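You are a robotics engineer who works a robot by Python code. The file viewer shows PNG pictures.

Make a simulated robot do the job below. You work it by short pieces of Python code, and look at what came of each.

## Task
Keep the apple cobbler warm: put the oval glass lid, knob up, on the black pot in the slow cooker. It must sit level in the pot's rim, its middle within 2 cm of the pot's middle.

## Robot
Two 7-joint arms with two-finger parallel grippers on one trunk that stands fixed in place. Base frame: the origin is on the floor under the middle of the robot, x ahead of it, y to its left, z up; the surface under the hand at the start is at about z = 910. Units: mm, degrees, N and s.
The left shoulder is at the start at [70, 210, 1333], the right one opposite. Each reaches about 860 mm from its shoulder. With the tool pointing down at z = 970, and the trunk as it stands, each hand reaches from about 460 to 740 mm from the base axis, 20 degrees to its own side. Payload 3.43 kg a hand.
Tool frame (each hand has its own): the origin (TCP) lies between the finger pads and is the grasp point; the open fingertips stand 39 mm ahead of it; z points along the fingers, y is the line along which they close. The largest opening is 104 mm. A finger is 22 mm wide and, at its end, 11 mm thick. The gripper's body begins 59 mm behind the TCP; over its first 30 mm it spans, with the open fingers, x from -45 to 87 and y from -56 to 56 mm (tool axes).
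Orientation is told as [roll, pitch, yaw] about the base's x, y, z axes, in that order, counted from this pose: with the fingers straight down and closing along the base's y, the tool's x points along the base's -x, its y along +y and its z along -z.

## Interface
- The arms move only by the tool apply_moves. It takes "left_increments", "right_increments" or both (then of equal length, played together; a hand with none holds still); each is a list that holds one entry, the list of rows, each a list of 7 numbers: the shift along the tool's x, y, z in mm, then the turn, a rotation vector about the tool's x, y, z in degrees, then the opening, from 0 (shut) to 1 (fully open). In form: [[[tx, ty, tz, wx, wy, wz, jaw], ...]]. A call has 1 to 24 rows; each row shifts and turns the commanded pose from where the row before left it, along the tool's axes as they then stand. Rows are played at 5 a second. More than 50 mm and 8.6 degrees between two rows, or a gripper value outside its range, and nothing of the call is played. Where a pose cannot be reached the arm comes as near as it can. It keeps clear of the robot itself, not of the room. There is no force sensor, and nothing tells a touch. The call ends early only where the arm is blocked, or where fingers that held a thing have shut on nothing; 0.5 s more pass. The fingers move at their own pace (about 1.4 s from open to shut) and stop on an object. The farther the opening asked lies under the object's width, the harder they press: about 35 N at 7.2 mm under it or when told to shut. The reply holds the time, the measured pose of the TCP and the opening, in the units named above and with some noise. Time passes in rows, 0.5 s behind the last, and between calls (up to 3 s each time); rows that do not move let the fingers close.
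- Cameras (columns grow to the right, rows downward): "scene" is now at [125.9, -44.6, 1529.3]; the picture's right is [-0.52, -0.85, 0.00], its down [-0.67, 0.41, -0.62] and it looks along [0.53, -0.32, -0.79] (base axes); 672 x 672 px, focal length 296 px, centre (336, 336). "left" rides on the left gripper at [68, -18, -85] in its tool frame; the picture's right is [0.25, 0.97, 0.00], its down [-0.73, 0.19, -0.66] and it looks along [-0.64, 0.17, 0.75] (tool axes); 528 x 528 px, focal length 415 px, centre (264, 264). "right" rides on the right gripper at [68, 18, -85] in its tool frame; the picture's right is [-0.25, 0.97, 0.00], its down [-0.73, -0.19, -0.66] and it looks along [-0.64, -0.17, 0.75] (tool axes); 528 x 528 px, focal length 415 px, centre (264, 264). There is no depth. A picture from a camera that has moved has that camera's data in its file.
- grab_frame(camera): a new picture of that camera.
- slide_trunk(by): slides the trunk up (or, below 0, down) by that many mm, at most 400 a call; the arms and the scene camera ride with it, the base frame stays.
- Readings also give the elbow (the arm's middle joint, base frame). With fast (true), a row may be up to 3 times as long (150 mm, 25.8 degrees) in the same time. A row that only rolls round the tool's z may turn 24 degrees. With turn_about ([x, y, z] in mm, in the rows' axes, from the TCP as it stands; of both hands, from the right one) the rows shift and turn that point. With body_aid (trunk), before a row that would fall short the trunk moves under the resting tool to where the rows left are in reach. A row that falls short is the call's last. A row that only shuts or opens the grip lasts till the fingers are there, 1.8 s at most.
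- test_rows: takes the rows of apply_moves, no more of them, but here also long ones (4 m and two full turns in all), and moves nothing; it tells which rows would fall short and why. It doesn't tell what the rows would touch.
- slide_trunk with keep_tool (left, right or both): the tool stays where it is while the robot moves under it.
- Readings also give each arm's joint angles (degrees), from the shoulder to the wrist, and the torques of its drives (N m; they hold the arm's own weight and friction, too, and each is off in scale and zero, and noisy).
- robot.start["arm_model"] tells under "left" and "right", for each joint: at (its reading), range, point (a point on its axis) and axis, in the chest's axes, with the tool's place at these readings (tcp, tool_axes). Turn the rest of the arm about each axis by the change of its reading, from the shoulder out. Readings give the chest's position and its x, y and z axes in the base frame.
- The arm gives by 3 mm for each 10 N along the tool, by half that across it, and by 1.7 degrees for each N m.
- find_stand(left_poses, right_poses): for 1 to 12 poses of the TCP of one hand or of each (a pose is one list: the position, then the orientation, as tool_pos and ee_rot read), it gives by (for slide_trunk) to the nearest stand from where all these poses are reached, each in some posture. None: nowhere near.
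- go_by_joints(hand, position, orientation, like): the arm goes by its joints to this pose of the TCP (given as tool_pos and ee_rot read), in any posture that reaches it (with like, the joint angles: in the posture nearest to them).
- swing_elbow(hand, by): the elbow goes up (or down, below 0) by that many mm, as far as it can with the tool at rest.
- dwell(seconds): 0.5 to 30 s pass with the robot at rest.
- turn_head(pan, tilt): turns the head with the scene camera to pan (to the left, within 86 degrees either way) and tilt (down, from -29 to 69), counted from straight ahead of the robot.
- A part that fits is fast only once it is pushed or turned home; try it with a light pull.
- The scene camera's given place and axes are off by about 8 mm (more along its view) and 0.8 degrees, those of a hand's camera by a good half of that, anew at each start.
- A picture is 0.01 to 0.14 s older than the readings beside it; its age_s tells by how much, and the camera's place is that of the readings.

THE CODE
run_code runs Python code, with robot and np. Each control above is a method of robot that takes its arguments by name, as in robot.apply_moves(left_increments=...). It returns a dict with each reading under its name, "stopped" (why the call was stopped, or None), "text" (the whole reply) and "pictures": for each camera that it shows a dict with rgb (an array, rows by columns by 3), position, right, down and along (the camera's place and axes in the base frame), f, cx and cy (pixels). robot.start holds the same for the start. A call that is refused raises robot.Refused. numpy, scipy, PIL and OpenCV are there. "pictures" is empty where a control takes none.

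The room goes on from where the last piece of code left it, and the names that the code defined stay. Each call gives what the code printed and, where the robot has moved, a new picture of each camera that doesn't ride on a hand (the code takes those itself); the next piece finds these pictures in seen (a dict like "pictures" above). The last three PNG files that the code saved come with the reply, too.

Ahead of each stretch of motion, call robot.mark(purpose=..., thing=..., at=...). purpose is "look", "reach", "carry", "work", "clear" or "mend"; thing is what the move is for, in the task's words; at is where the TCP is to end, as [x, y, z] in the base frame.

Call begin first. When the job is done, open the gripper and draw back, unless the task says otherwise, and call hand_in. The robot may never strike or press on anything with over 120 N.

Request:
begin()

```text
The code runs in /workdir/runs/start0.
time: 0.0
left_tool_pos: [509.5, 68.4, 1357.9]
left_ee_rot: [0.0, 0.0, 0.0]
left_finger_gap: 104.0
left_joint angles: [139.7, 5.6, -118.6, 76.8, -83.7, 52.5, 151.1]
left_joint torques: [19.13, 3.19, 5.15, -4.97, -0.05, -0.33, 0.09]
left_elbow: [312.4, 218.2, 1596.2]
right_tool_pos: [477.7, -401.8, 1343.5]
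right_ee_rot: [0.1, 0.1, 0.0]
right_finger_gap: 103.9
right_joint angles: [-25.9, 146.3, 25.3, 84.1, -80.6, 49.6, 114.5]
right_joint torques: [14.5, 8.47, 5.02, -5.0, 0.09, 0.05, -0.08]
right_elbow: [228.1, -395.0, 1595.1]
trunk travel left (down, up): [-828.0, 112.0]
chest position: [5.7, -2.1, 1332.9]
chest axes: [[1.0, 0.0, -0.0038], [0.0, 1.0, 0.0014], [0.0038, -0.0014, 1.0]]
head pan, tilt: [-31.2, 51.7]
at 0 s; pictures: scene
```

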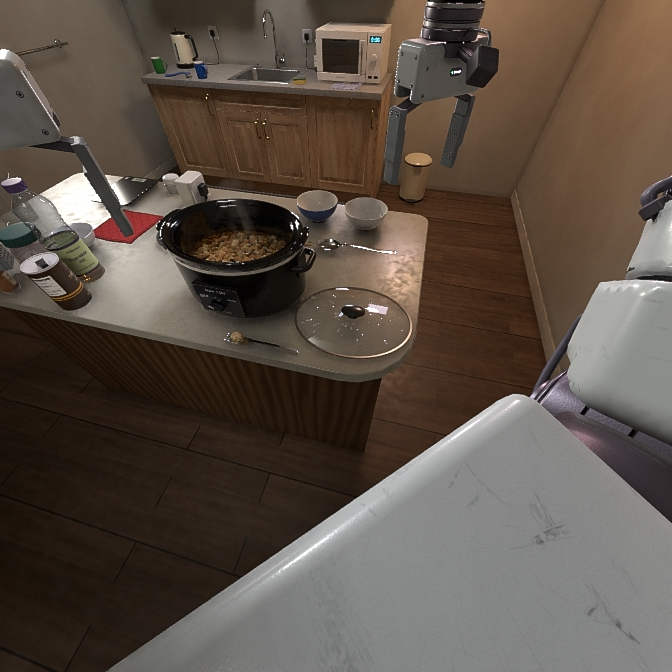

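```python
from PIL import Image
import cv2, json
print(robot.start.keys())
print(robot.start['arm_model'])
P={}
for c in ['scene','left','right']:
    r=robot.grab_frame(camera=c)
    P[c]=r['pictures'][c]
    print({k:v for k,v in P[c].items() if k!='rgb'})
Image.fromarray(P['left']['rgb']).resize((1056,1056),Image.LANCZOS).save('l0.png')
Image.fromarray(P['right']['rgb']).resize((1056,1056),Image.LANCZOS).save('r0.png')
Image.fromarray(P['scene']['rgb']).crop((140,160,440,400)).resize((1500,1200),Image.LANCZOS).save('s0.png')
```

```text
dict_keys(['stopped', 'text', 'time', 'left_tool_pos', 'left_ee_rot', 'left_finger_gap', 'left_joint angles', 'left_joint torques', 'left_elbow', 'right_tool_pos', 'right_ee_rot', 'right_finger_gap', 'right_joint angles', 'right_joint torques', 'right_elbow', 'trunk travel left (down, up)', 'chest position', 'chest axes', 'head pan, tilt', 'pictures', 'arm_model'])
{'left': {'at': [139.74, 5.59, -118.6, 76.77, -83.73, 52.51, 151.09], 'range': [[-66.0, 170.0], [-23.0, 147.0], [-147.0, 147.0], [2.0, 144.0], [-84.0, 84.0], [-115.0, 115.0], [-172.0, 172.0]], 'point': [[64.9, 140.6, 0.3], [64.9, 211.3, 0.2], [133.1, 221.8, 81.4], [305.1, 219.8, 263.4], [445.3, 43.9, 274.1], [498.3, 72.9, 228.3], [498.7, 72.7, 173.3]], 'axis': [[0.0, -1.0, 0.0014], [-0.7656, 0.0009, 0.6434], [-0.6403, -0.0984, -0.7618], [0.6422, 0.4756, -0.6012], [-0.5268, -0.2959, -0.7968], [-0.4834, 0.8754, -0.0055], [-0.0075, 0.0021, 1.0]], 'slides': [False, False, False, False, False, False, False], 'tcp': [499.8, 72.4, 28.8], 'tool_axes': [[-1.0, 0.0, -0.0075], [0.0, 1.0, -0.0021], [0.0075, -0.0021, -1.0]]}, 'right': {'at': [-25.91, 146.27, 25.33, 84.06, -80.62, 49.65, 114.51], 'range': [[-66.0, 170.0], [-23.0, 147.0], [-147.0, 147.0], [2.0, 144.0], [-84.0, 84.0], [-115.0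, 115.0], [-172.0, 172.0]], 'point': [[64.9, -137.0, 0.7], [64.9, -207.7, 0.8], [103.3, -266.8, 80.7], [220.8, -393.8, 261.8], [440.7, -345.5, 262.7], [465.0, -398.0, 213.9], [465.4, -398.1, 158.9]], 'axis': [[0.0, -1.0, 0.0014], [-0.9011, 0.0006, 0.4335], [0.3606, -0.5542, 0.7502], [-0.1679, 0.7526, 0.6367], [0.2637, -0.588, 0.7647], [0.9098, 0.415, 0.0055], [0.0067, -0.0014, -1.0]], 'slides': [False, False, False, False, False, False, False], 'tcp': [466.3, -398.3, 14.4], 'tool_axes': [[-1.0, -0.0002, -0.0067], [-0.0002, 1.0, -0.0014], [0.0067, -0.0014, -1.0]]}}
{'position': array([ 125.9,  -44.6, 1529.3]), 'right': array([-5.186e-01, -8.550e-01,  8.000e-04]), 'down': array([-0.6729,  0.4075, -0.6173]), 'along': array([ 0.5275, -0.3207, -0.7867]), 'f': 295.7, 'cx': 336.0, 'cy': 336.0, 'age_s': 0.023}
{'position': array([ 442.1,   50.8, 1443.2]), 'right': array([-0.2518,  0.9678,  0.0013]), 'down': array([0.7294, 0.1889, 0.6575]), 'along': array([ 0.636 ,  0.1665, -0.7535]), 'f': 415.1, 'cx': 264.0, 'cy': 264.0, 'age_s': 0.031}
{'position': array([ 408.1, -386.2, 1427.6]), 'right': array([2.524e-01, 9.676e-01, 1.000e-04]), 'down': array([ 0.7303, -0.1906,  0.656 ]), 'along': array([ 0.6348, -0.1654, -0.7548]), 'f': 415.1, 'cx': 264.0, 'cy': 264.0, 'age_s': 0.039}
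at 0 s; pictures: l0.png, r0.png, s0.png
```

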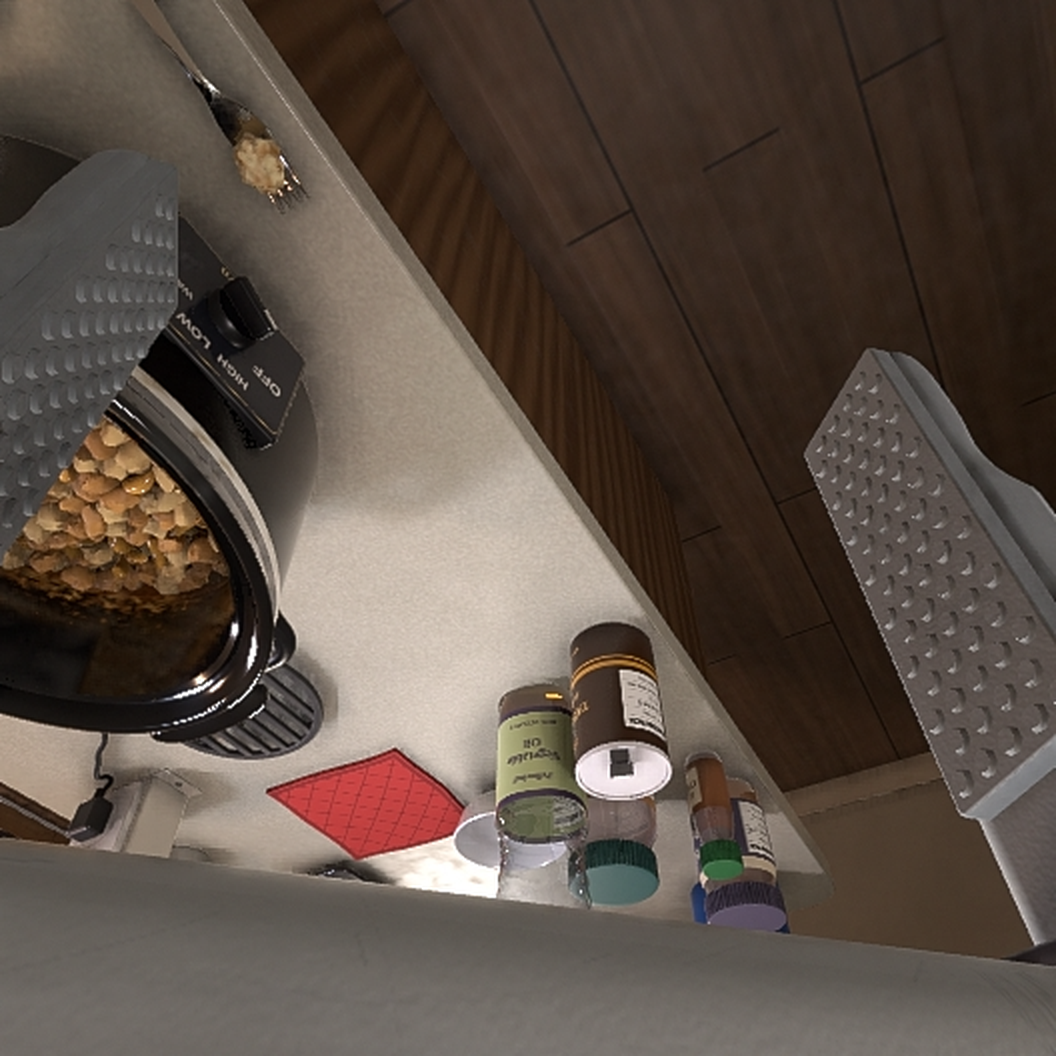

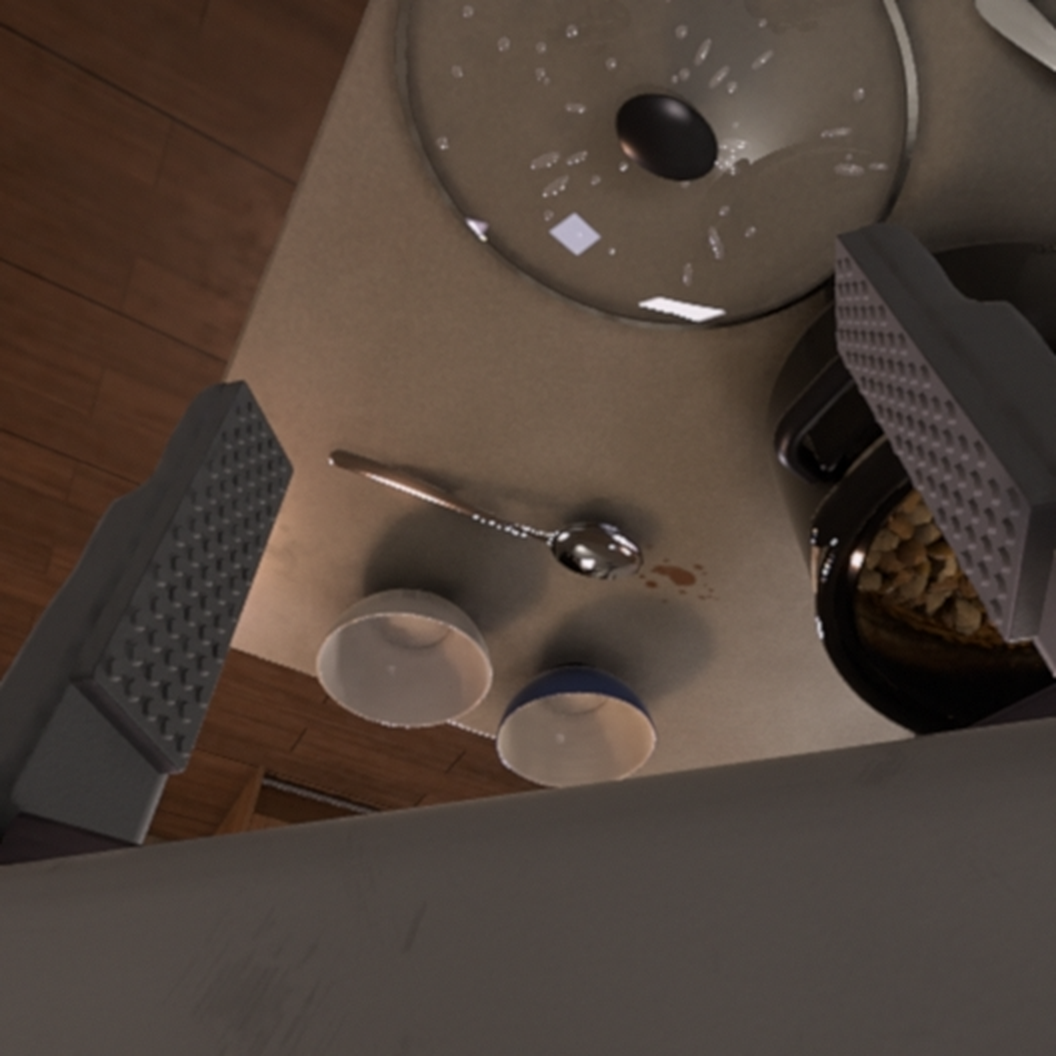

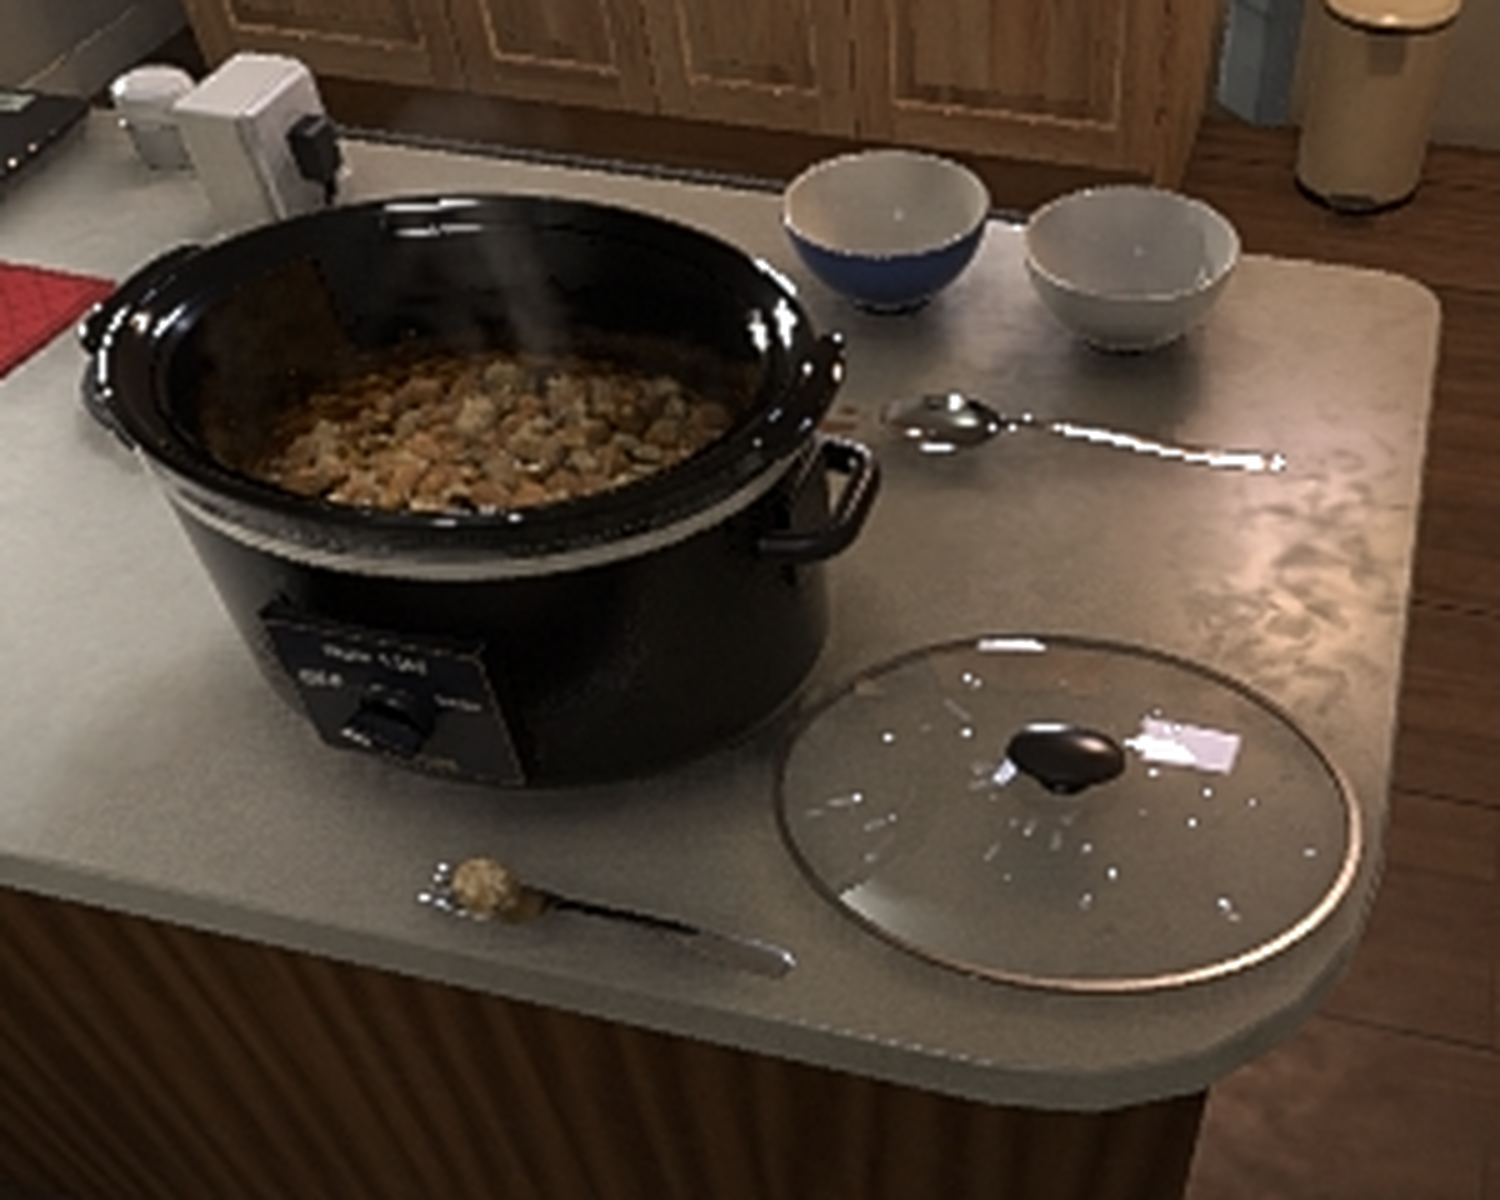

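```python
def grab(c,n=6):
    ims=[]
    for i in range(n):
        p=robot.grab_frame(camera=c)['pictures'][c]; ims.append(p)
    q=dict(ims[-1]); q['rgb']=np.mean([p['rgb'].astype(float) for p in ims],0)
    for k in ['position','right','down','along']: q[k]=np.mean([p[k] for p in ims],0)
    return q
def proj(p,X):
    X=np.asarray(X,float); d=X-p['position']
    z=d@p['along']
    return np.stack([p['cx']+p['f']*(d@p['right'])/z,p['cy']+p['f']*(d@p['down'])/z],-1)
def ray(p,uv):
    uv=np.asarray(uv,float)
    d=p['along']+((uv[...,0:1]-p['cx'])/p['f'])*p['right']+((uv[...,1:2]-p['cy'])/p['f'])*p['down']
    return d/np.linalg.norm(d,axis=-1,keepdims=True)
def onz(p,uv,z):
    d=ray(p,uv); return p['position']+d*((z-p['position'][2])/d[...,2:3])
def tri(*obs):
    A=np.zeros((3,3));b=np.zeros(3)
    for p,uv in obs:
        d=ray(p,uv);M=np.eye(3)-np.outer(d,d);A+=M;b+=M@p['position']
    X=np.linalg.solve(A,b)
    return X,[np.round(proj(p,X)-uv,1) for p,uv in obs]
def gam(a,g): return (255*(np.clip(a,0,255)/255.)**g).astype(np.uint8)
def top(p,z,x0,x1,y0,y1,s=2,g=1):
    xs=np.arange(x1,x0,-1/s);ys=np.arange(y1,y0,-1/s)
    X=np.stack(list(np.meshgrid(xs,ys,indexing='ij'))+[np.full((len(xs),len(ys)),z)],-1)
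    uv=(proj(p,X)-0.5).astype(np.float32)
    return cv2.remap(gam(p['rgb'],g),uv[...,0],uv[...,1],cv2.INTER_CUBIC)
def crop(p,box,s,g=1):
    return Image.fromarray(gam(p['rgb'],g)).crop(box).resize((int((box[2]-box[0])*s),int((box[3]-box[1])*s)),Image.BICUBIC)
S0=grab('scene');L0=grab('left');R0=grab('right')
print('knob',tri((S0,(140+1066/5,160+752/5)),(R0,(667/2,137/2))))
print('spoon end',tri((S0,(140+1285/5,160+462/5)),(R0,(330/2,457/2))))
print('spoon bowl',tri((S0,(140+942/5,160+421/5)),(R0,(597/2,550/2))))
print('bowl w',tri((S0,(140+1133/5,160+242/5)),(R0,(405/2,667/2))))
print('bowl b',tri((S0,(140+886/5,160+203/5)),(R0,(576/2,740/2))))
print('fork food',tri((S0,(140+485/5,160+887/5)),(L0,(260/2,165/2))))
crop(S0,(145,185,325,290),8,0.55).save('a.png')
Image.fromarray(top(S0,915,300,700,-520,-60,2.5)).save('b.png')
Image.fromarray(top(R0,915,300,700,-520,-60,2.5)).save('c.png')
```

```text
knob (array([ 548.09369348, -350.60823379,  974.83936083]), [array([-0.7, -0.4]), array([-1.4, -1.5])])
spoon end (array([ 692.34848528, -604.10376361,  968.17035939]), [array([-1.8, -0.9]), array([-3.5, -3. ])])
spoon bowl (array([ 824.23827677, -441.30657684,  974.12401509]), [array([0.2, 0.2]), array([0.3, 0.4])])
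bowl w (array([ 834.23364377, -587.44818983, 1046.44158762]), [array([0.1, 0.2]), array([0.3, 0.3])])
bowl b (array([ 982.72887464, -493.50288413, 1028.08333296]), [array([0.6, 1. ]), array([1., 2.])])
fork food (array([632.84693536, -62.91386533, 951.47578479]), [array([-1.6,  1.9]), array([-5.3,  1. ])])
at 0 s; pictures: a.png, b.png, c.png
```

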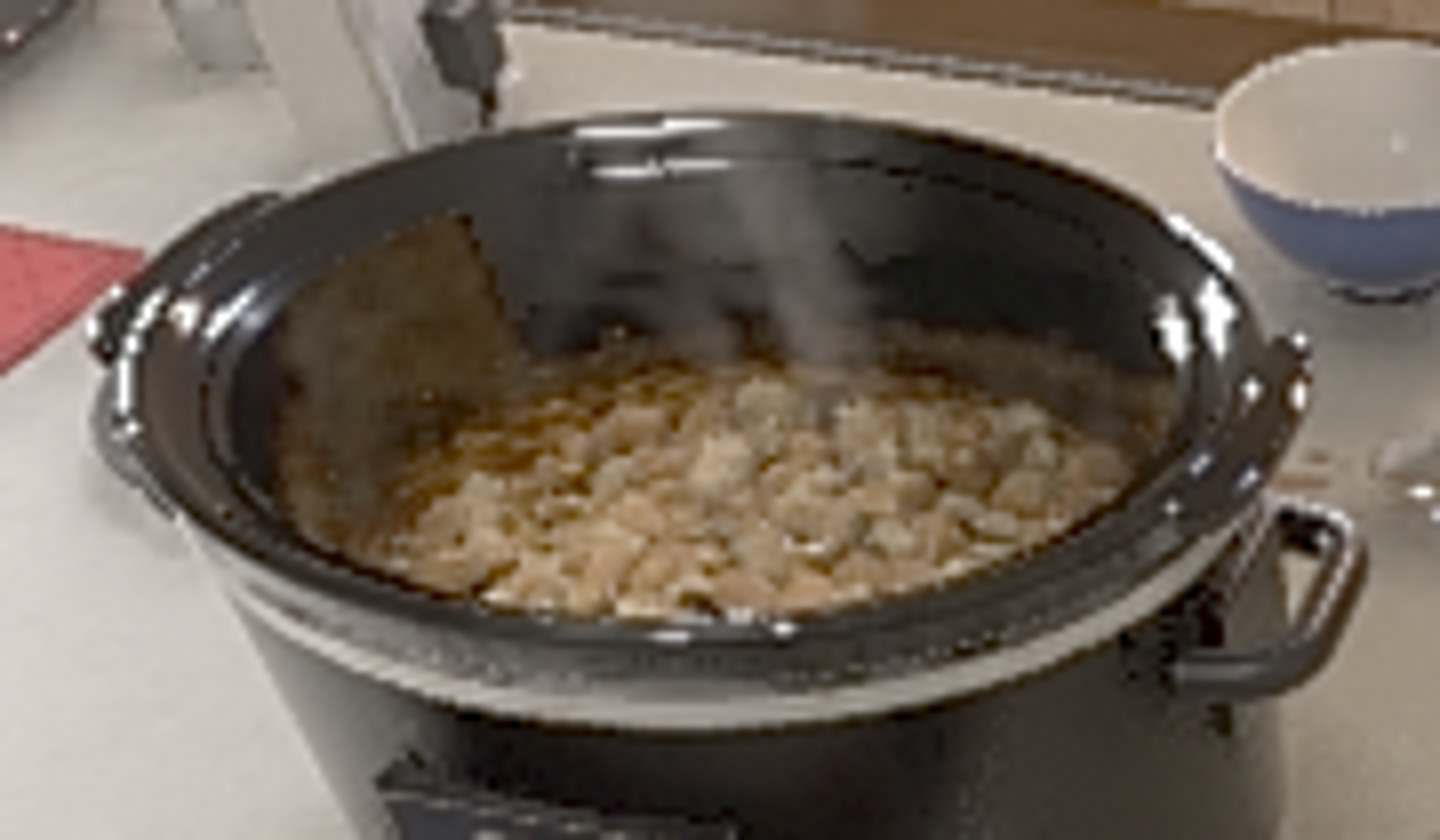

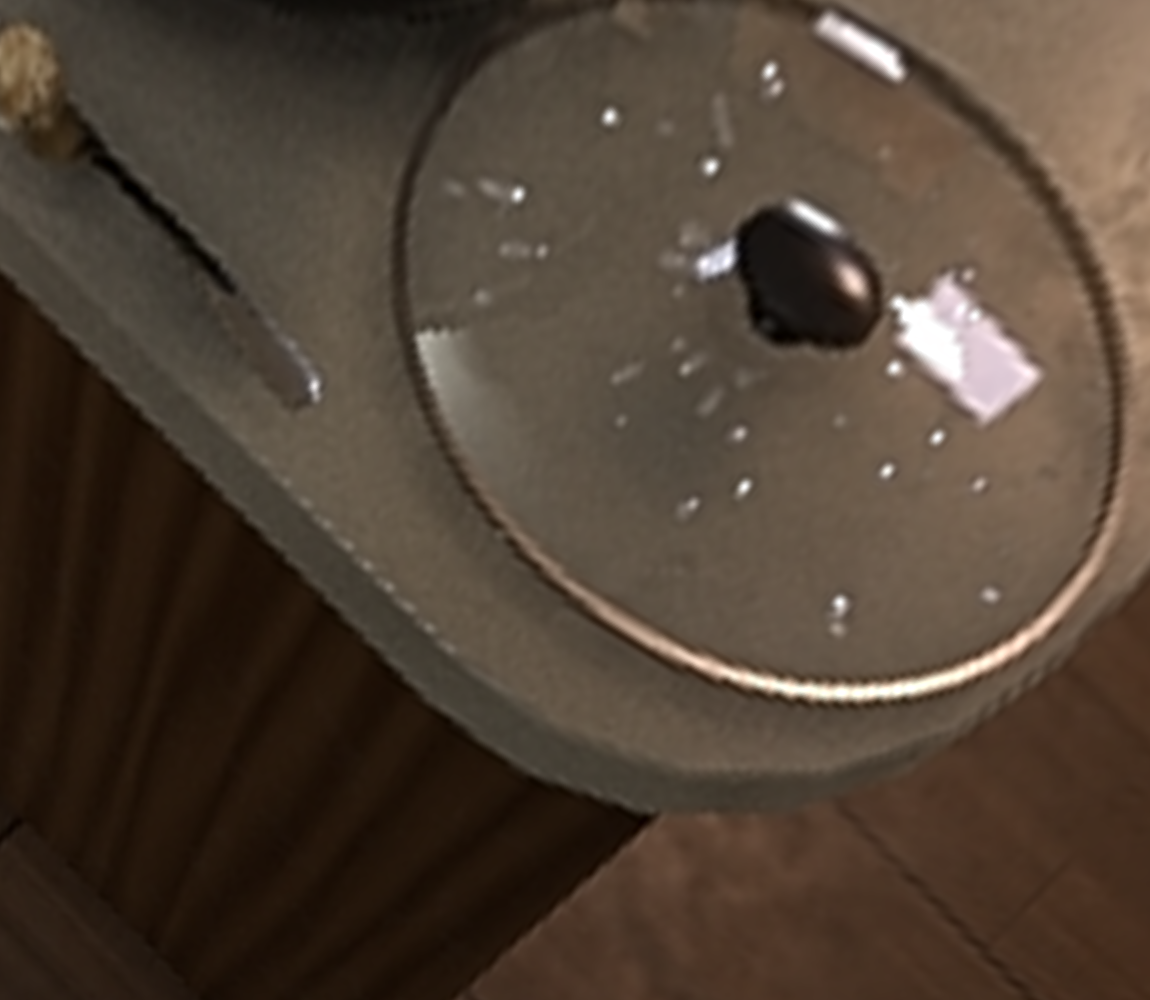

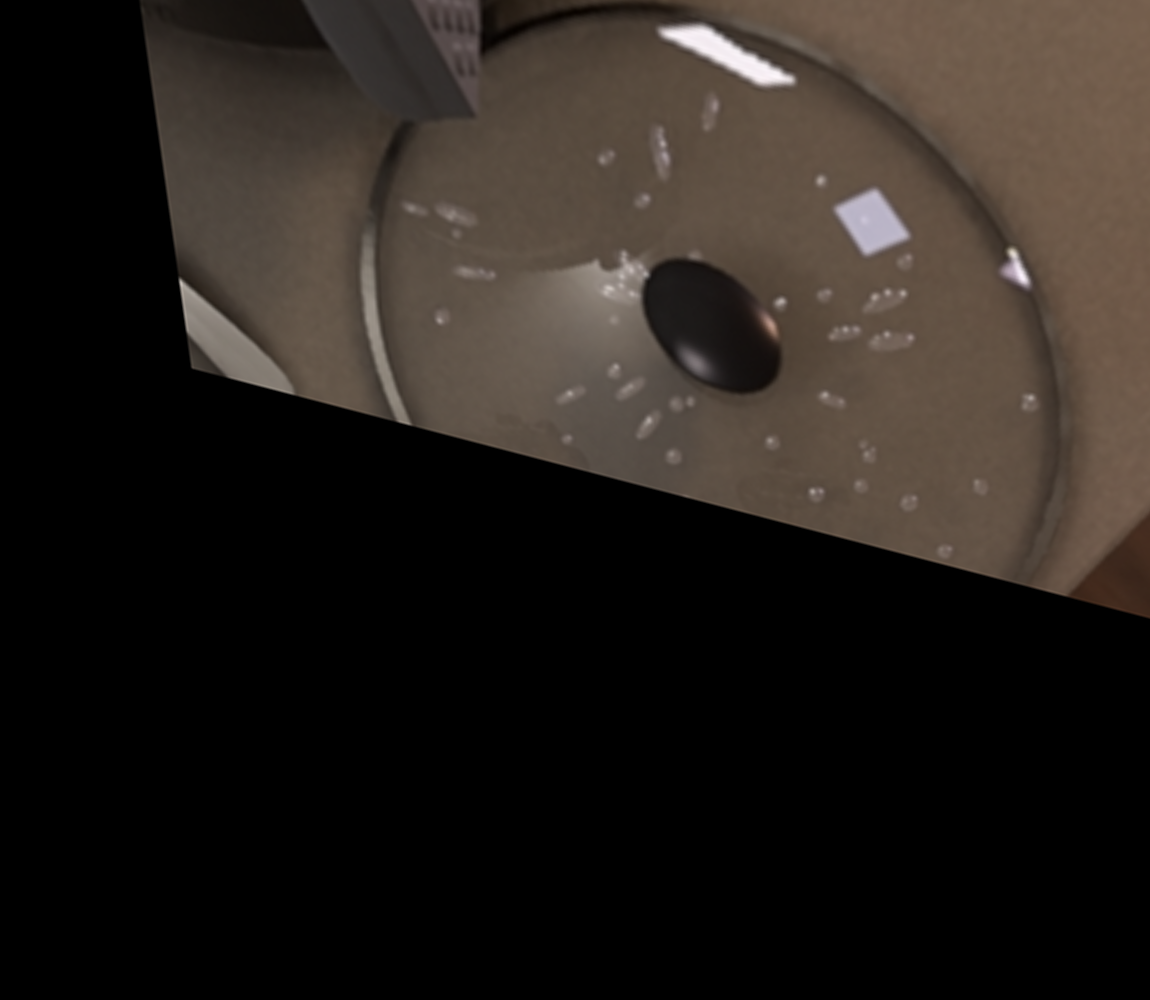

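```python
z=1110
ims=[top(p,z,480,920,-380,80,1.4,0.55) for p in (S0,L0,R0)]
Image.fromarray(np.hstack(ims)).save('a.png')
a=crop(S0,(370,80,500,200),7,0.7); b=crop(S0,(40,120,160,250),7,0.7)
w=Image.new('RGB',(a.width+b.width,max(a.height,b.height)));w.paste(a,(0,0));w.paste(b,(a.width,0));w.save('b.png')
crop(S0,(0,160,240,400),5,0.8).save('c.png')
from scipy.spatial.transform import Rotation as Rot
R_0=np.diag([-1.,1,-1])
def Rof(rpy): return Rot.from_euler('xyz',rpy,degrees=True).as_matrix()@R_0
for h in ['left','right']:
    T=np.array(robot.start[h+'_tool_pos']);R=Rof(robot.start[h+'_ee_rot'])
    for y in (-57.5,57.5): print(h,y,proj(S0,T+R@[0,y,39]))
```

```text
left -57.5 [127.7383294  246.77751261]
left 57.5 [ 10.38036472 280.51622212]
right -57.5 [438.61061839 176.75513762]
right 57.5 [383.47524052 194.03774165]
at 0 s; pictures: a.png, b.png, c.png
```

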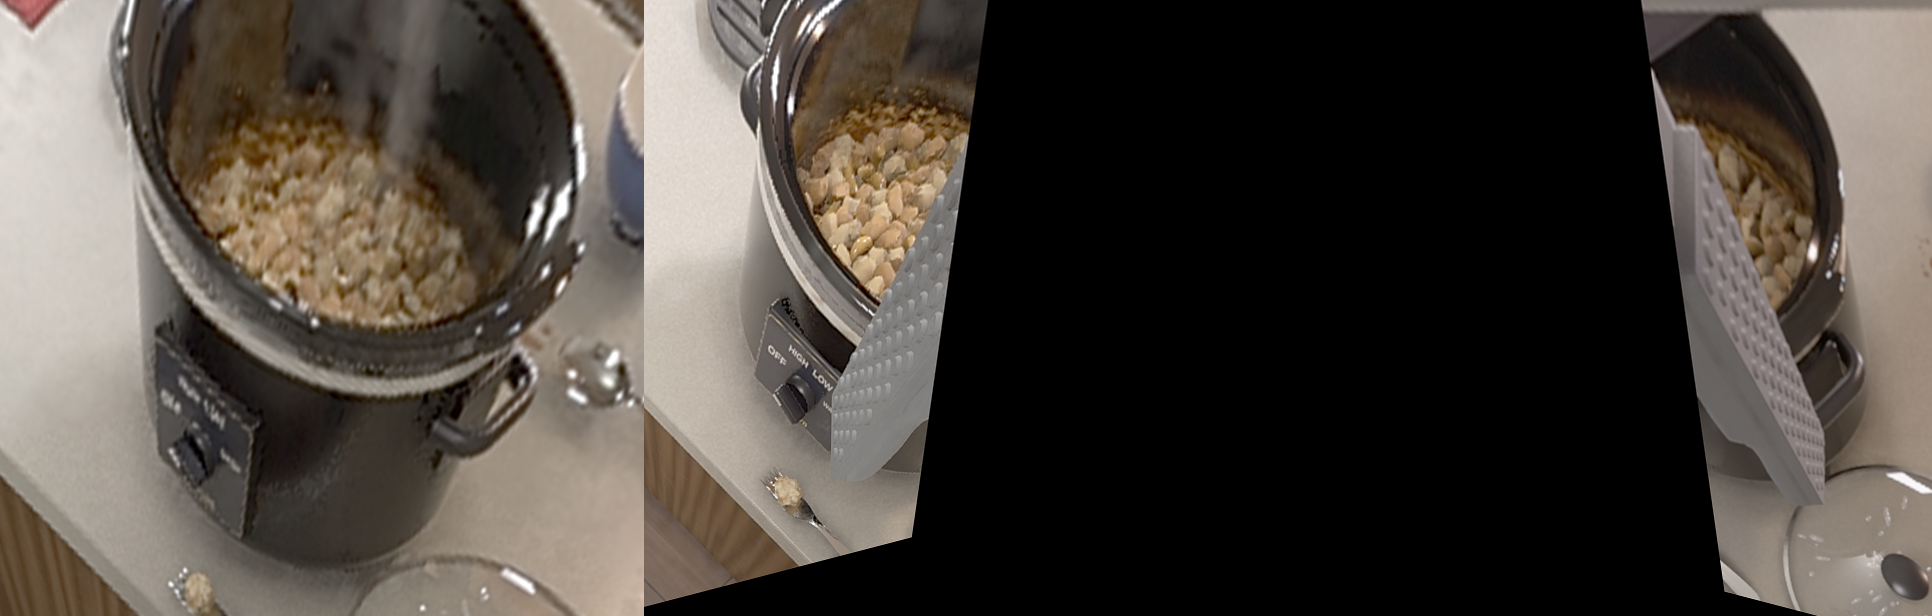

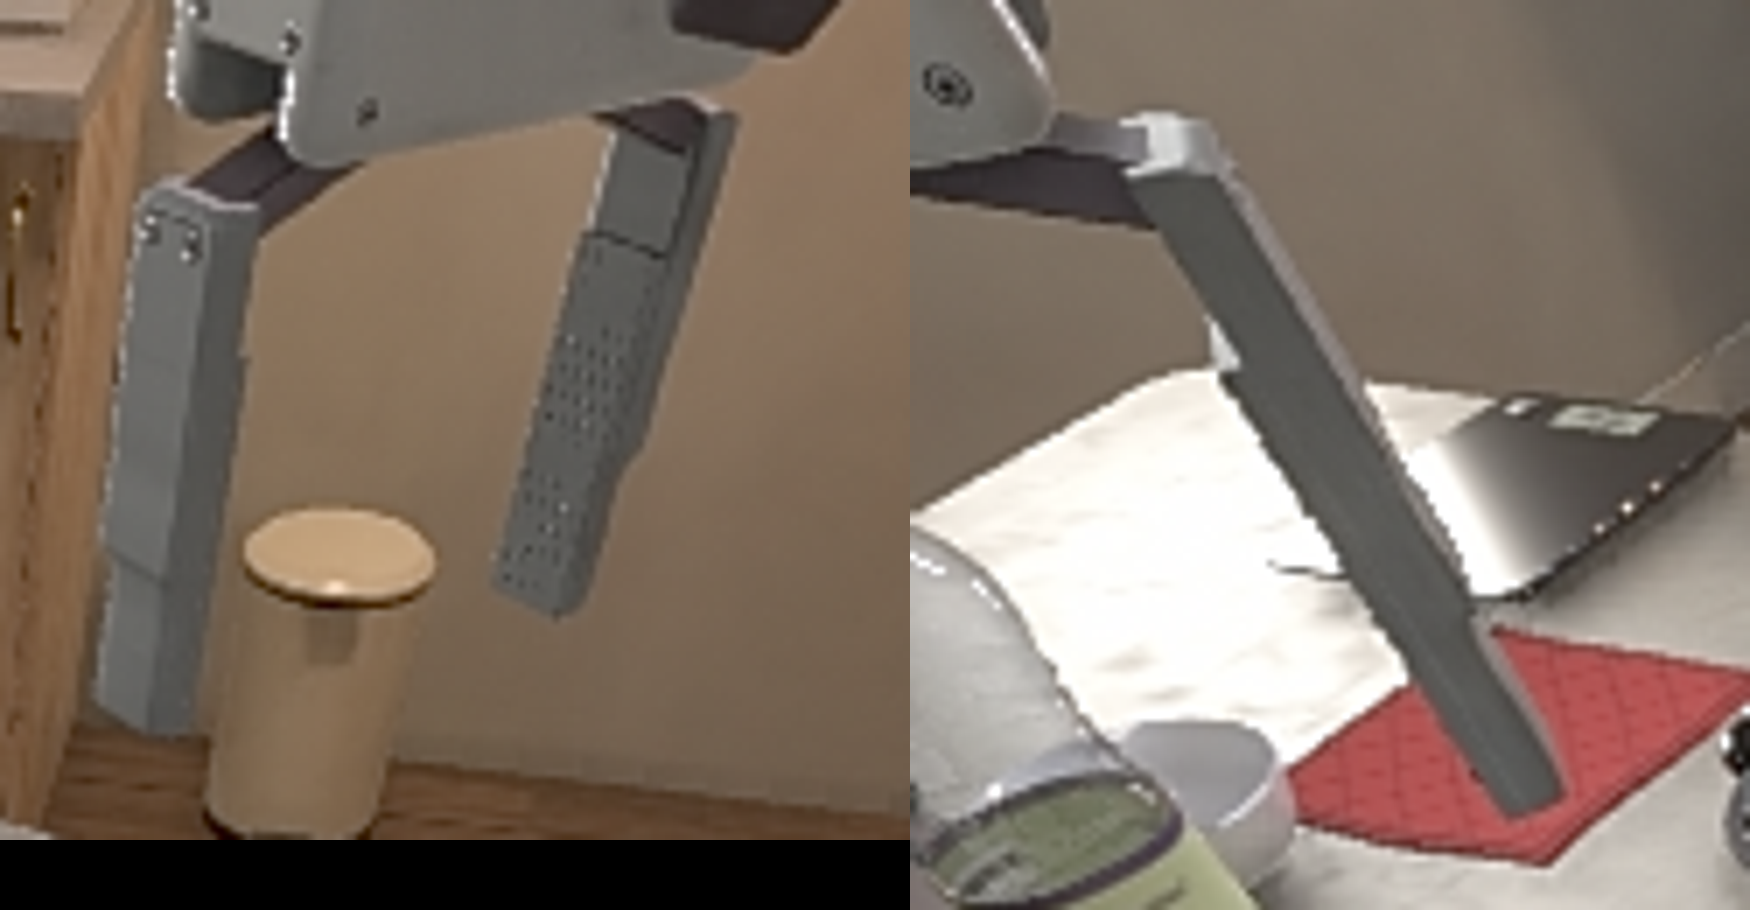

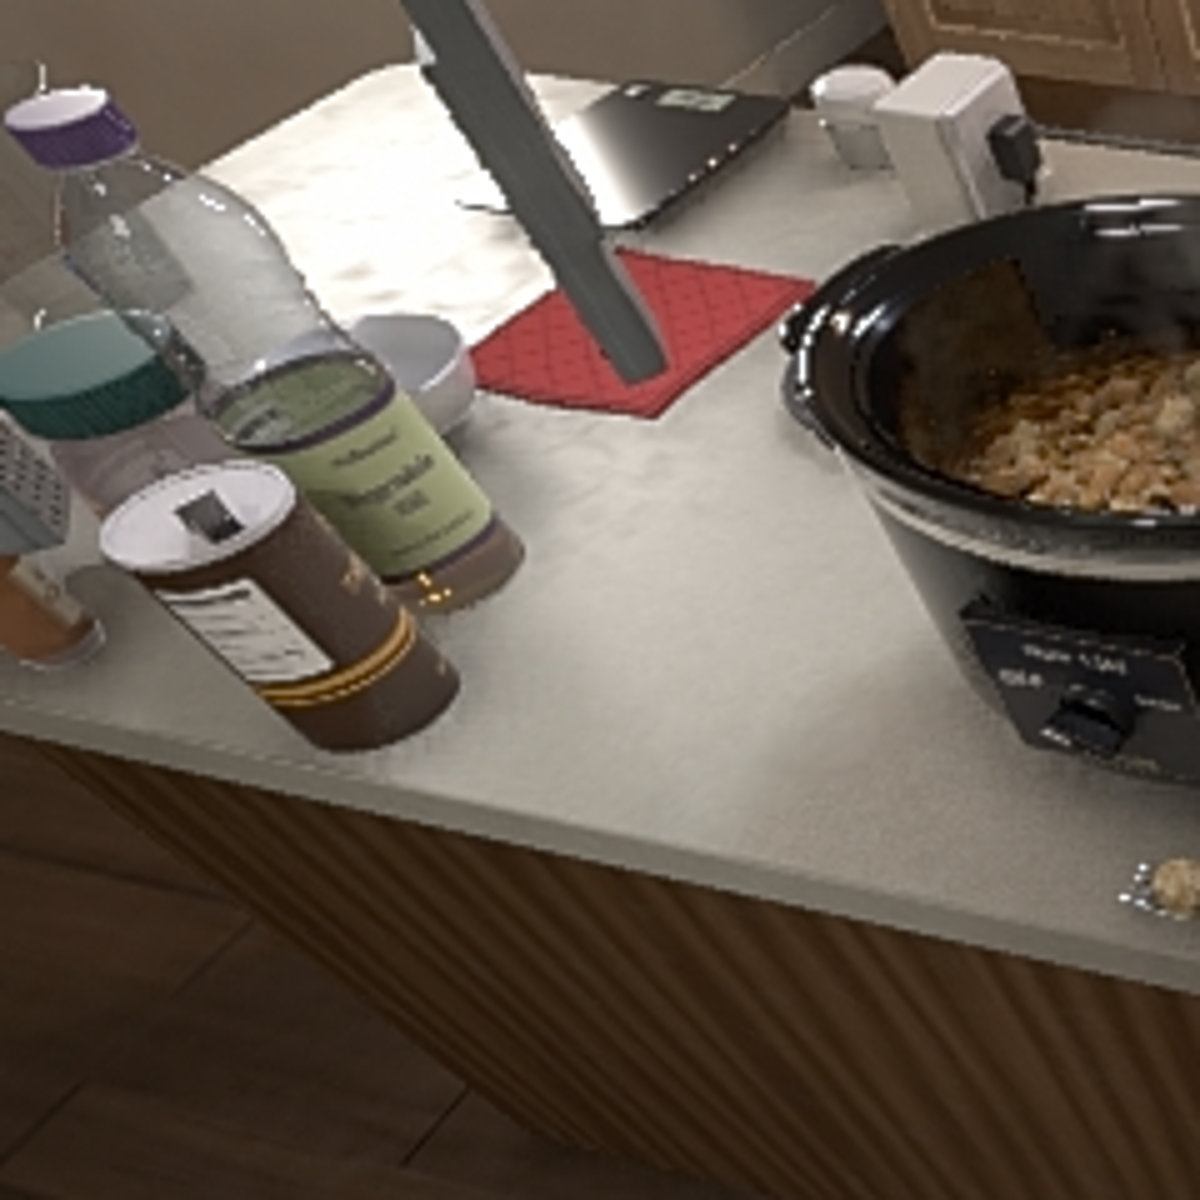

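```python
from PIL import ImageDraw
def gcrop(p,box,s,g=1,step=10):
    im=crop(p,box,s,g).convert('RGB');d=ImageDraw.Draw(im)
    for u in range(int(np.ceil(box[0]/step))*step,box[2],step):
        x=(u-box[0])*s;d.line([(x,0),(x,8)],fill='yellow');d.text((x+2,8),str(u),fill='yellow')
        for v in range(int(np.ceil(box[1]/step))*step,box[3],step):
            y=(v-box[1])*s;d.ellipse([x-1,y-1,x+1,y+1],fill='cyan')
    for v in range(int(np.ceil(box[1]/step))*step,box[3],step):
        y=(v-box[1])*s;d.line([(0,y),(8,y)],fill='yellow');d.text((10,y-5),str(v),fill='yellow')
    return im
crop(S0,(280,180,430,370),8,0.8).save('a.png')
crop(R0,(100,0,528,400),3,0.7).save('b.png')
crop(L0,(0,0,450,450),3,0.7).save('c.png')
```

```text
at 0 s; pictures: a.png, b.png, c.png
```

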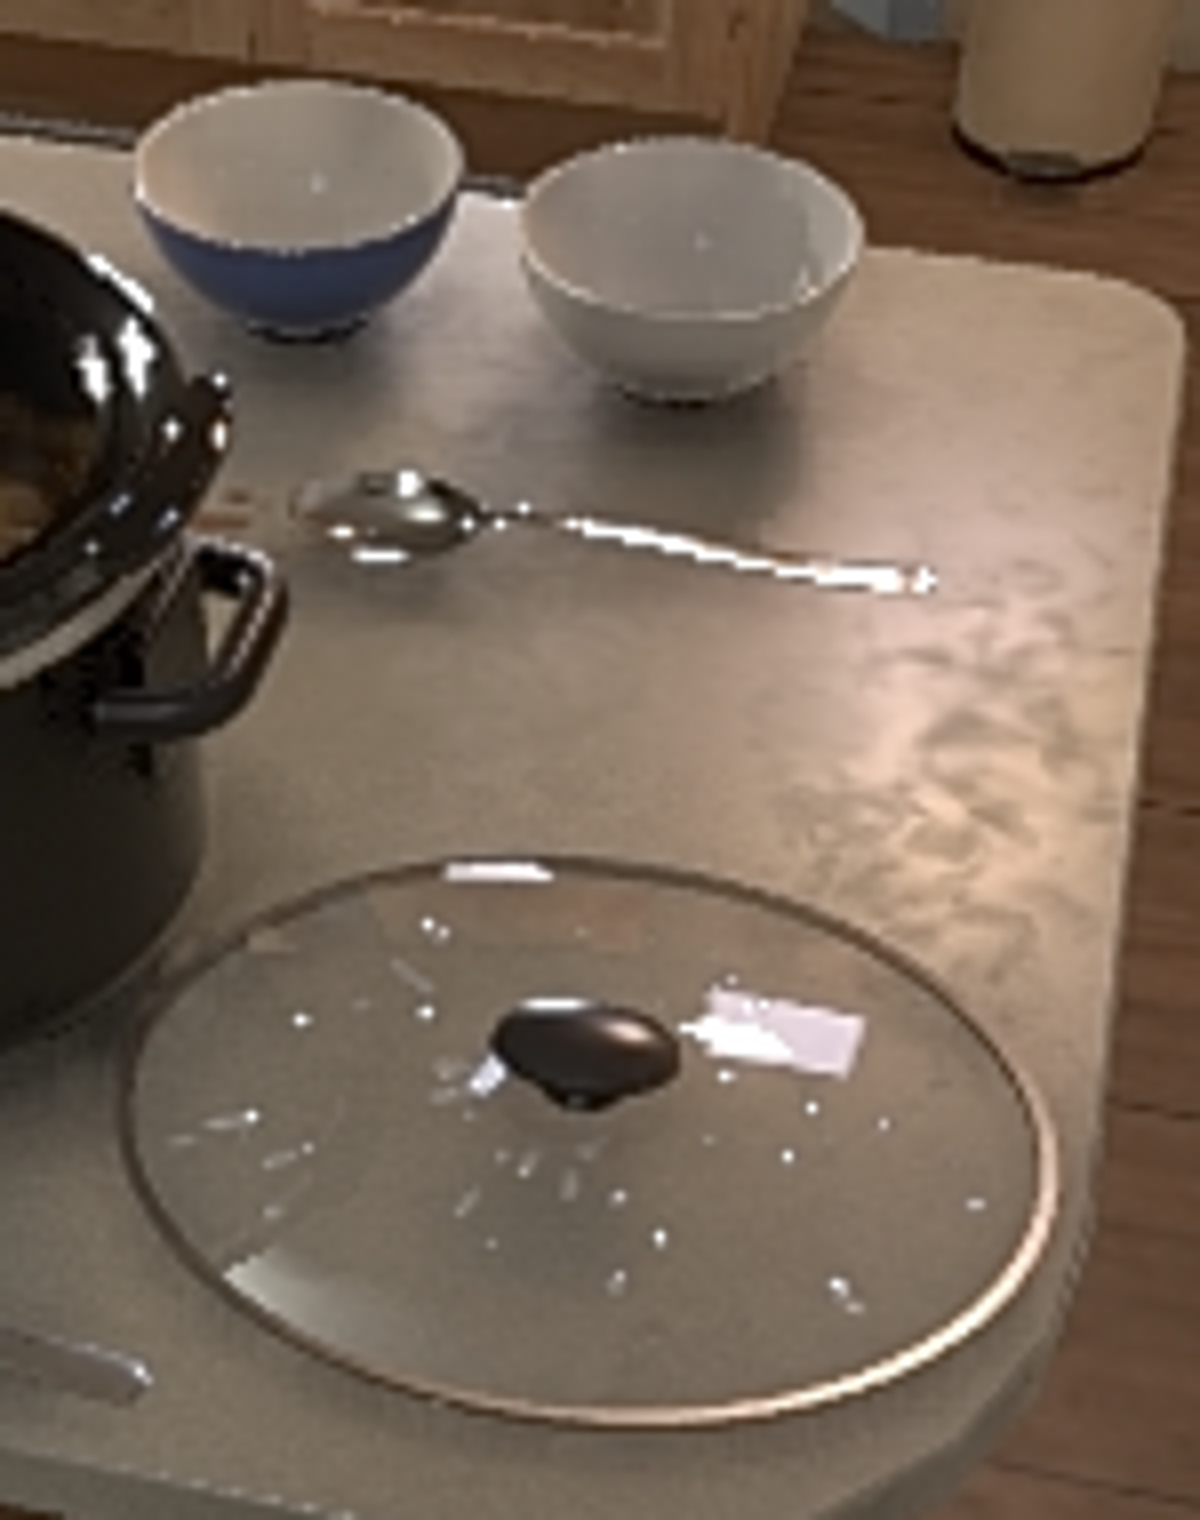

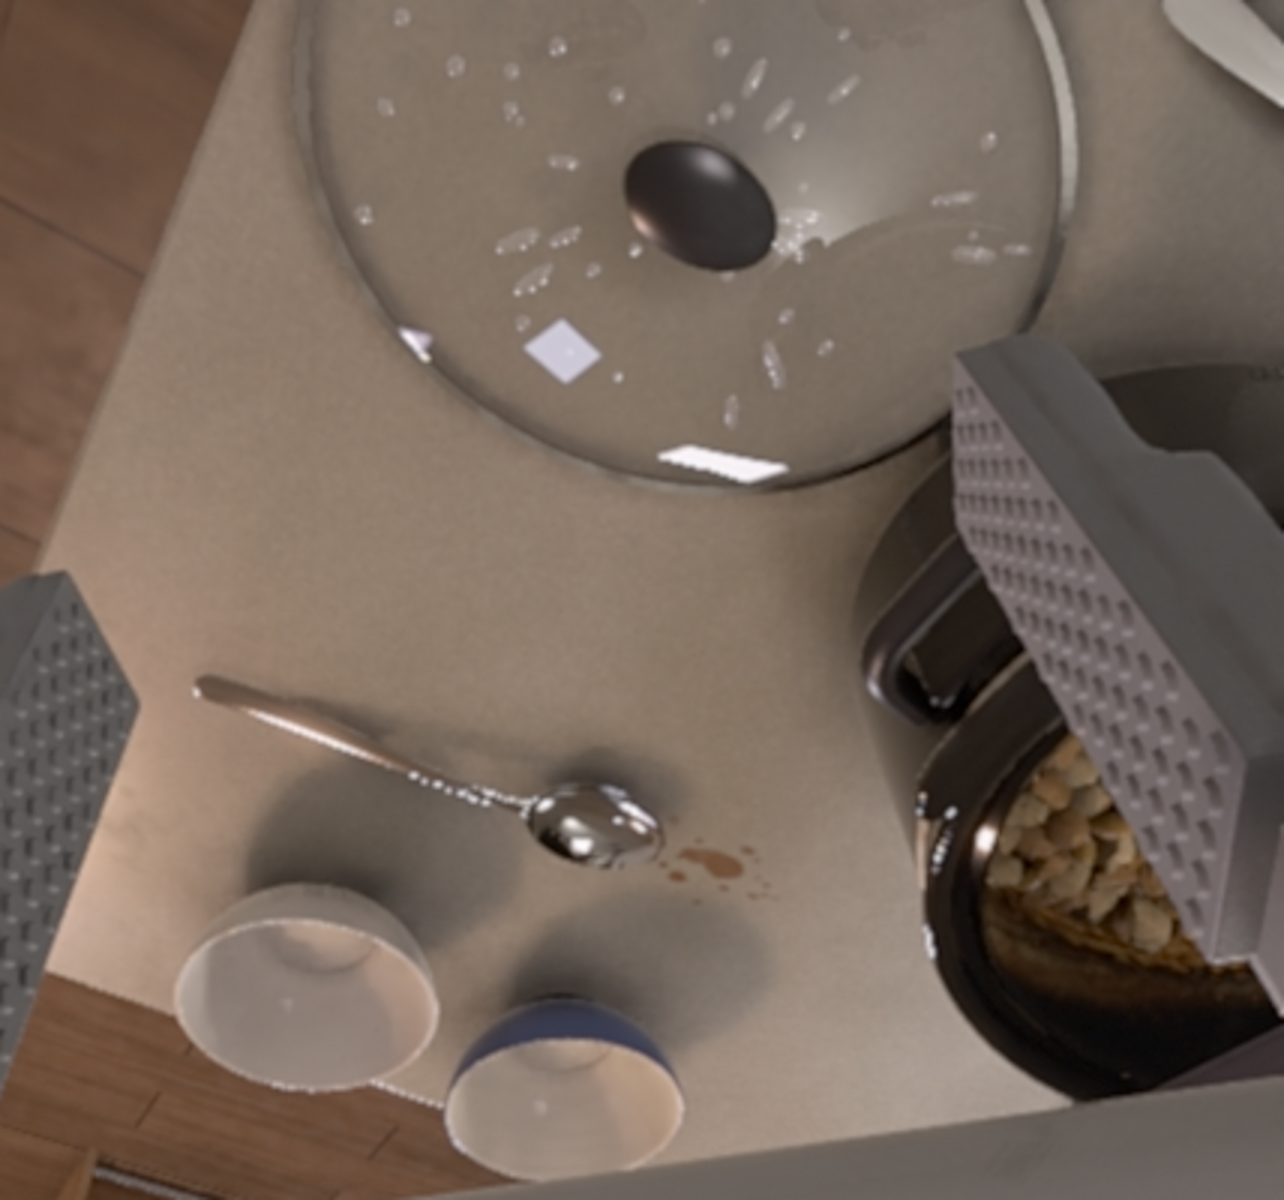

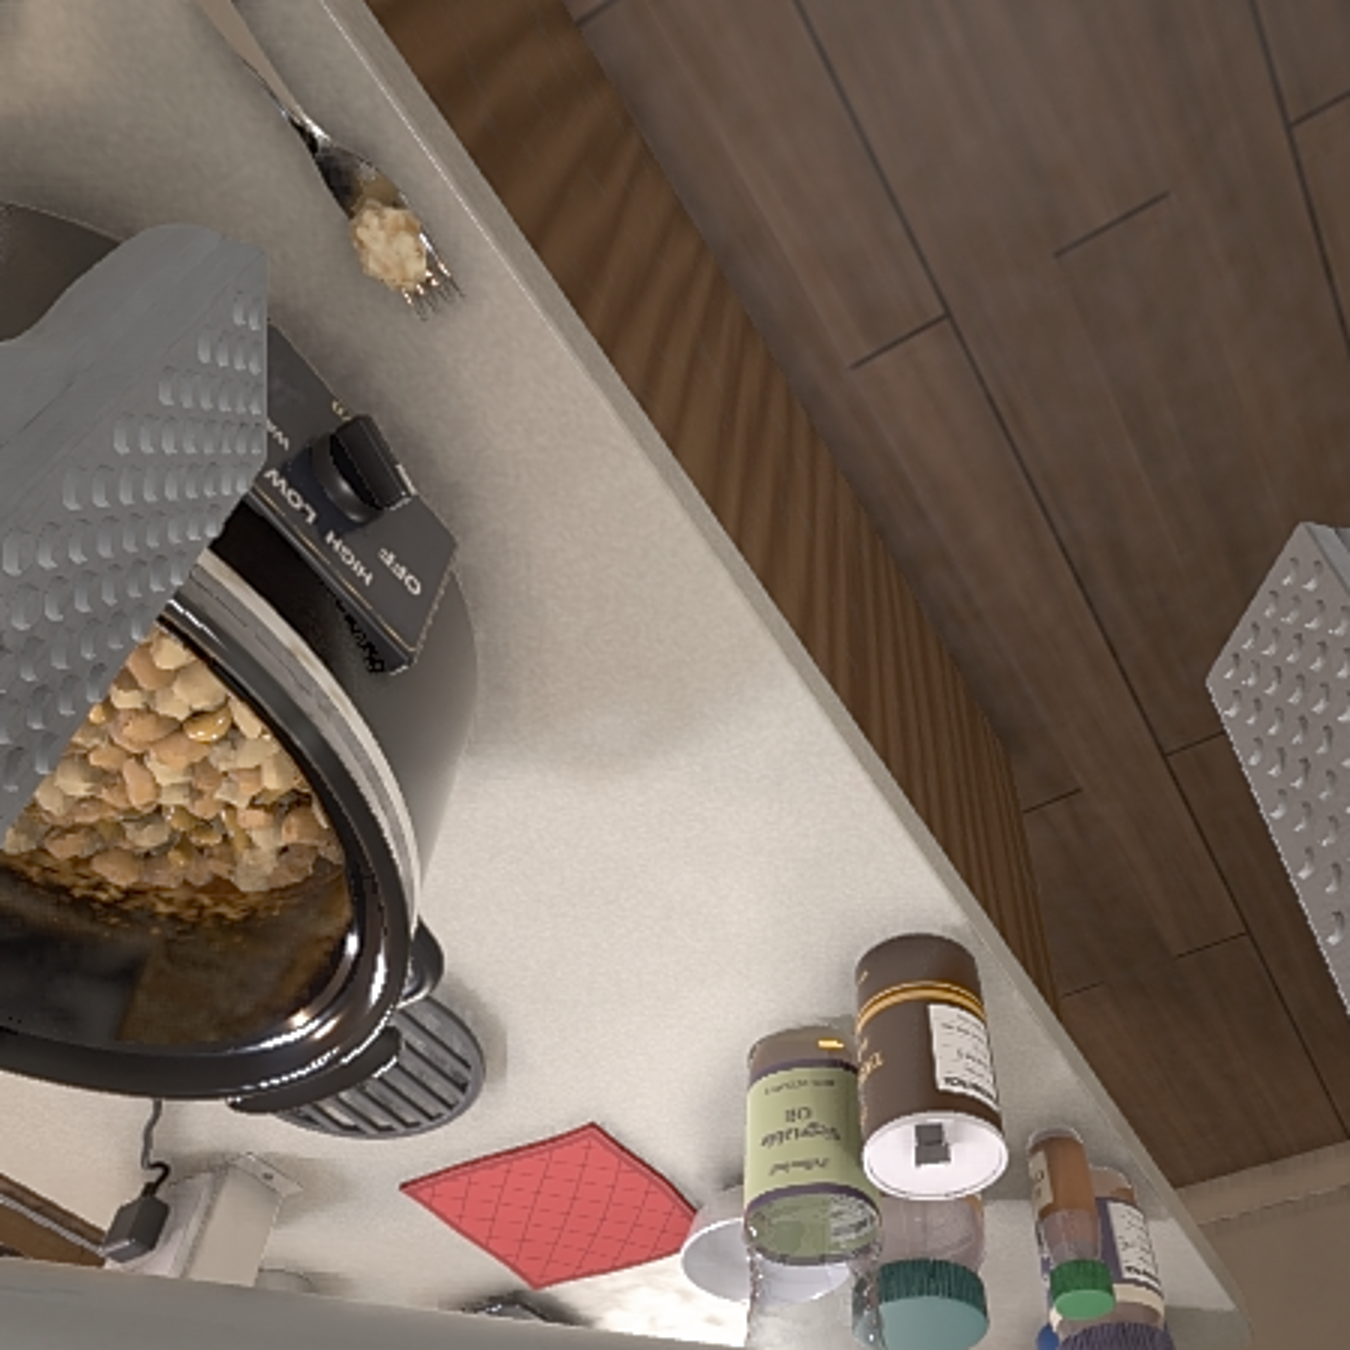

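```python
from scipy.optimize import least_squares
def C(off,s): return lambda *pts: (np.array(pts,float)/s+off) if len(pts)>1 else (np.array(pts[0],float)/s+off)
sA=C((280,180),8); rB=C((100,0),3); lC=C((0,0),3); sC=C((0,160),5); sP=C((145,185),8); sF=C((370,80),7); sG=C((40-130,120),7)
def fromtop(p,uv): return proj(p,[700-(uv[1]-.5)/2.5,-60-(uv[0]-.5)/2.5,915])
V={'S0':(S0,'scene'),'L0':(L0,'left'),'R0':(R0,'right')}
pts={}
pts['knob']={'S0':sA((586,1047)),'R0':rB((700,205))}
for i,(a,b) in enumerate([((610,116),(606,157)),((710,165),(642,200)),((627,373),(570,394)),((693,362),(630,388)),((710,402),(649,424)),((738,433),(674,457)),((620,420),(567,439)),((483,295),(442,317)),((886,470),(816,493)),((979,484),(909,502)),((937,437),(869,454))]):
    pts['d%d'%i]={'S0':fromtop(S0,a),'R0':fromtop(R0,b)}
pts.pop('d0');pts.pop('d1')
pts['T_stain']={'S0':sA((215,520)),'R0':rB((712,862))}
pts['T_stain2']={'S0':sA((237,497)),'R0':rB((678,877))}
pts['spoonend']={'S0':sA((937,578)),'R0':rB((194,687))}
pts['spoonneck']={'S0':sA((485,517)),'R0':rB((528,808))}
pts['T_pad1']={'S0':sC((657,418)),'L0':lC((595,1122))}
pts['T_pad2']={'S0':sC((818,285)),'L0':lC((400,1187))}
pts['can']={'S0':sC((210,516)),'L0':lC((932,1145))}
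pts['food']={'S0':np.array((140+485/5,160+887/5)),'L0':lC((390,243))}
pts['off']={'S0':sC((1021,679)),'L0':lC((400,571))}
pts['high']={'S0':sC((1046,655)),'L0':lC((348,557))}
pts['low']={'S0':sC((1103,665)),'L0':lC((290,497))}
# known points (fingertips)
known=[]
def pose(r,h): return np.array(r[h+'_tool_pos'],float),Rof(r[h+'_ee_rot'])
TR,RR=pose(robot.start,'right');TL,RL=pose(robot.start,'left')
known+=[('S0',TR+RR@[11,-52,39],sF((556,618))),('S0',TR+RR@[-11,-52,39],sF((491,594))),('S0',TR+RR@[11,52,39],sF((192,728))),('S0',TL+RL@[11,-52,39],sG((1512,820)))]
known+=[('R0',TR+RR@[11,-52,39],rB((66,571))),('R0',TR+RR@[-11,-52,39],rB((141,703))),('R0',TR+RR@[11,52,39],rB((953,355))),('R0',TR+RR@[-11,52,39],rB((955,523)))]
known+=[('L0',TL+RL@[11,52,39],lC((1301,522))),('L0',TL+RL@[-11,52,39],lC((1206,683))),('L0',TL+RL@[11,-52,39],lC((266,252))),('L0',TL+RL@[-11,-52,39],lC((267,462)))]
for v,X,uv in known: print(v,np.round(proj(V[v][0],X),1),np.round(uv,1))
```

```text
S0 [440.8 180.1] [449.4 168.3]
S0 [431.6 175. ] [440.1 164.9]
S0 [390.7 196.1] [397.4 184. ]
S0 [124.  253.1] [126.  237.1]
R0 [115.4 190. ] [122.  190.3]
R0 [143.6 239.6] [147.  234.3]
R0 [431.6 113.7] [417.7 118.3]
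R0 [431.3 177.2] [418.3 174.3]
L0 [419.9 183.3] [433.7 174. ]
L0 [391.  233.5] [402.  227.7]
L0 [104.2 106.1] [88.7 84. ]
L0 [103.8 170.5] [ 89. 154.]
at 0 s; pictures: none, as the robot has not moved
```

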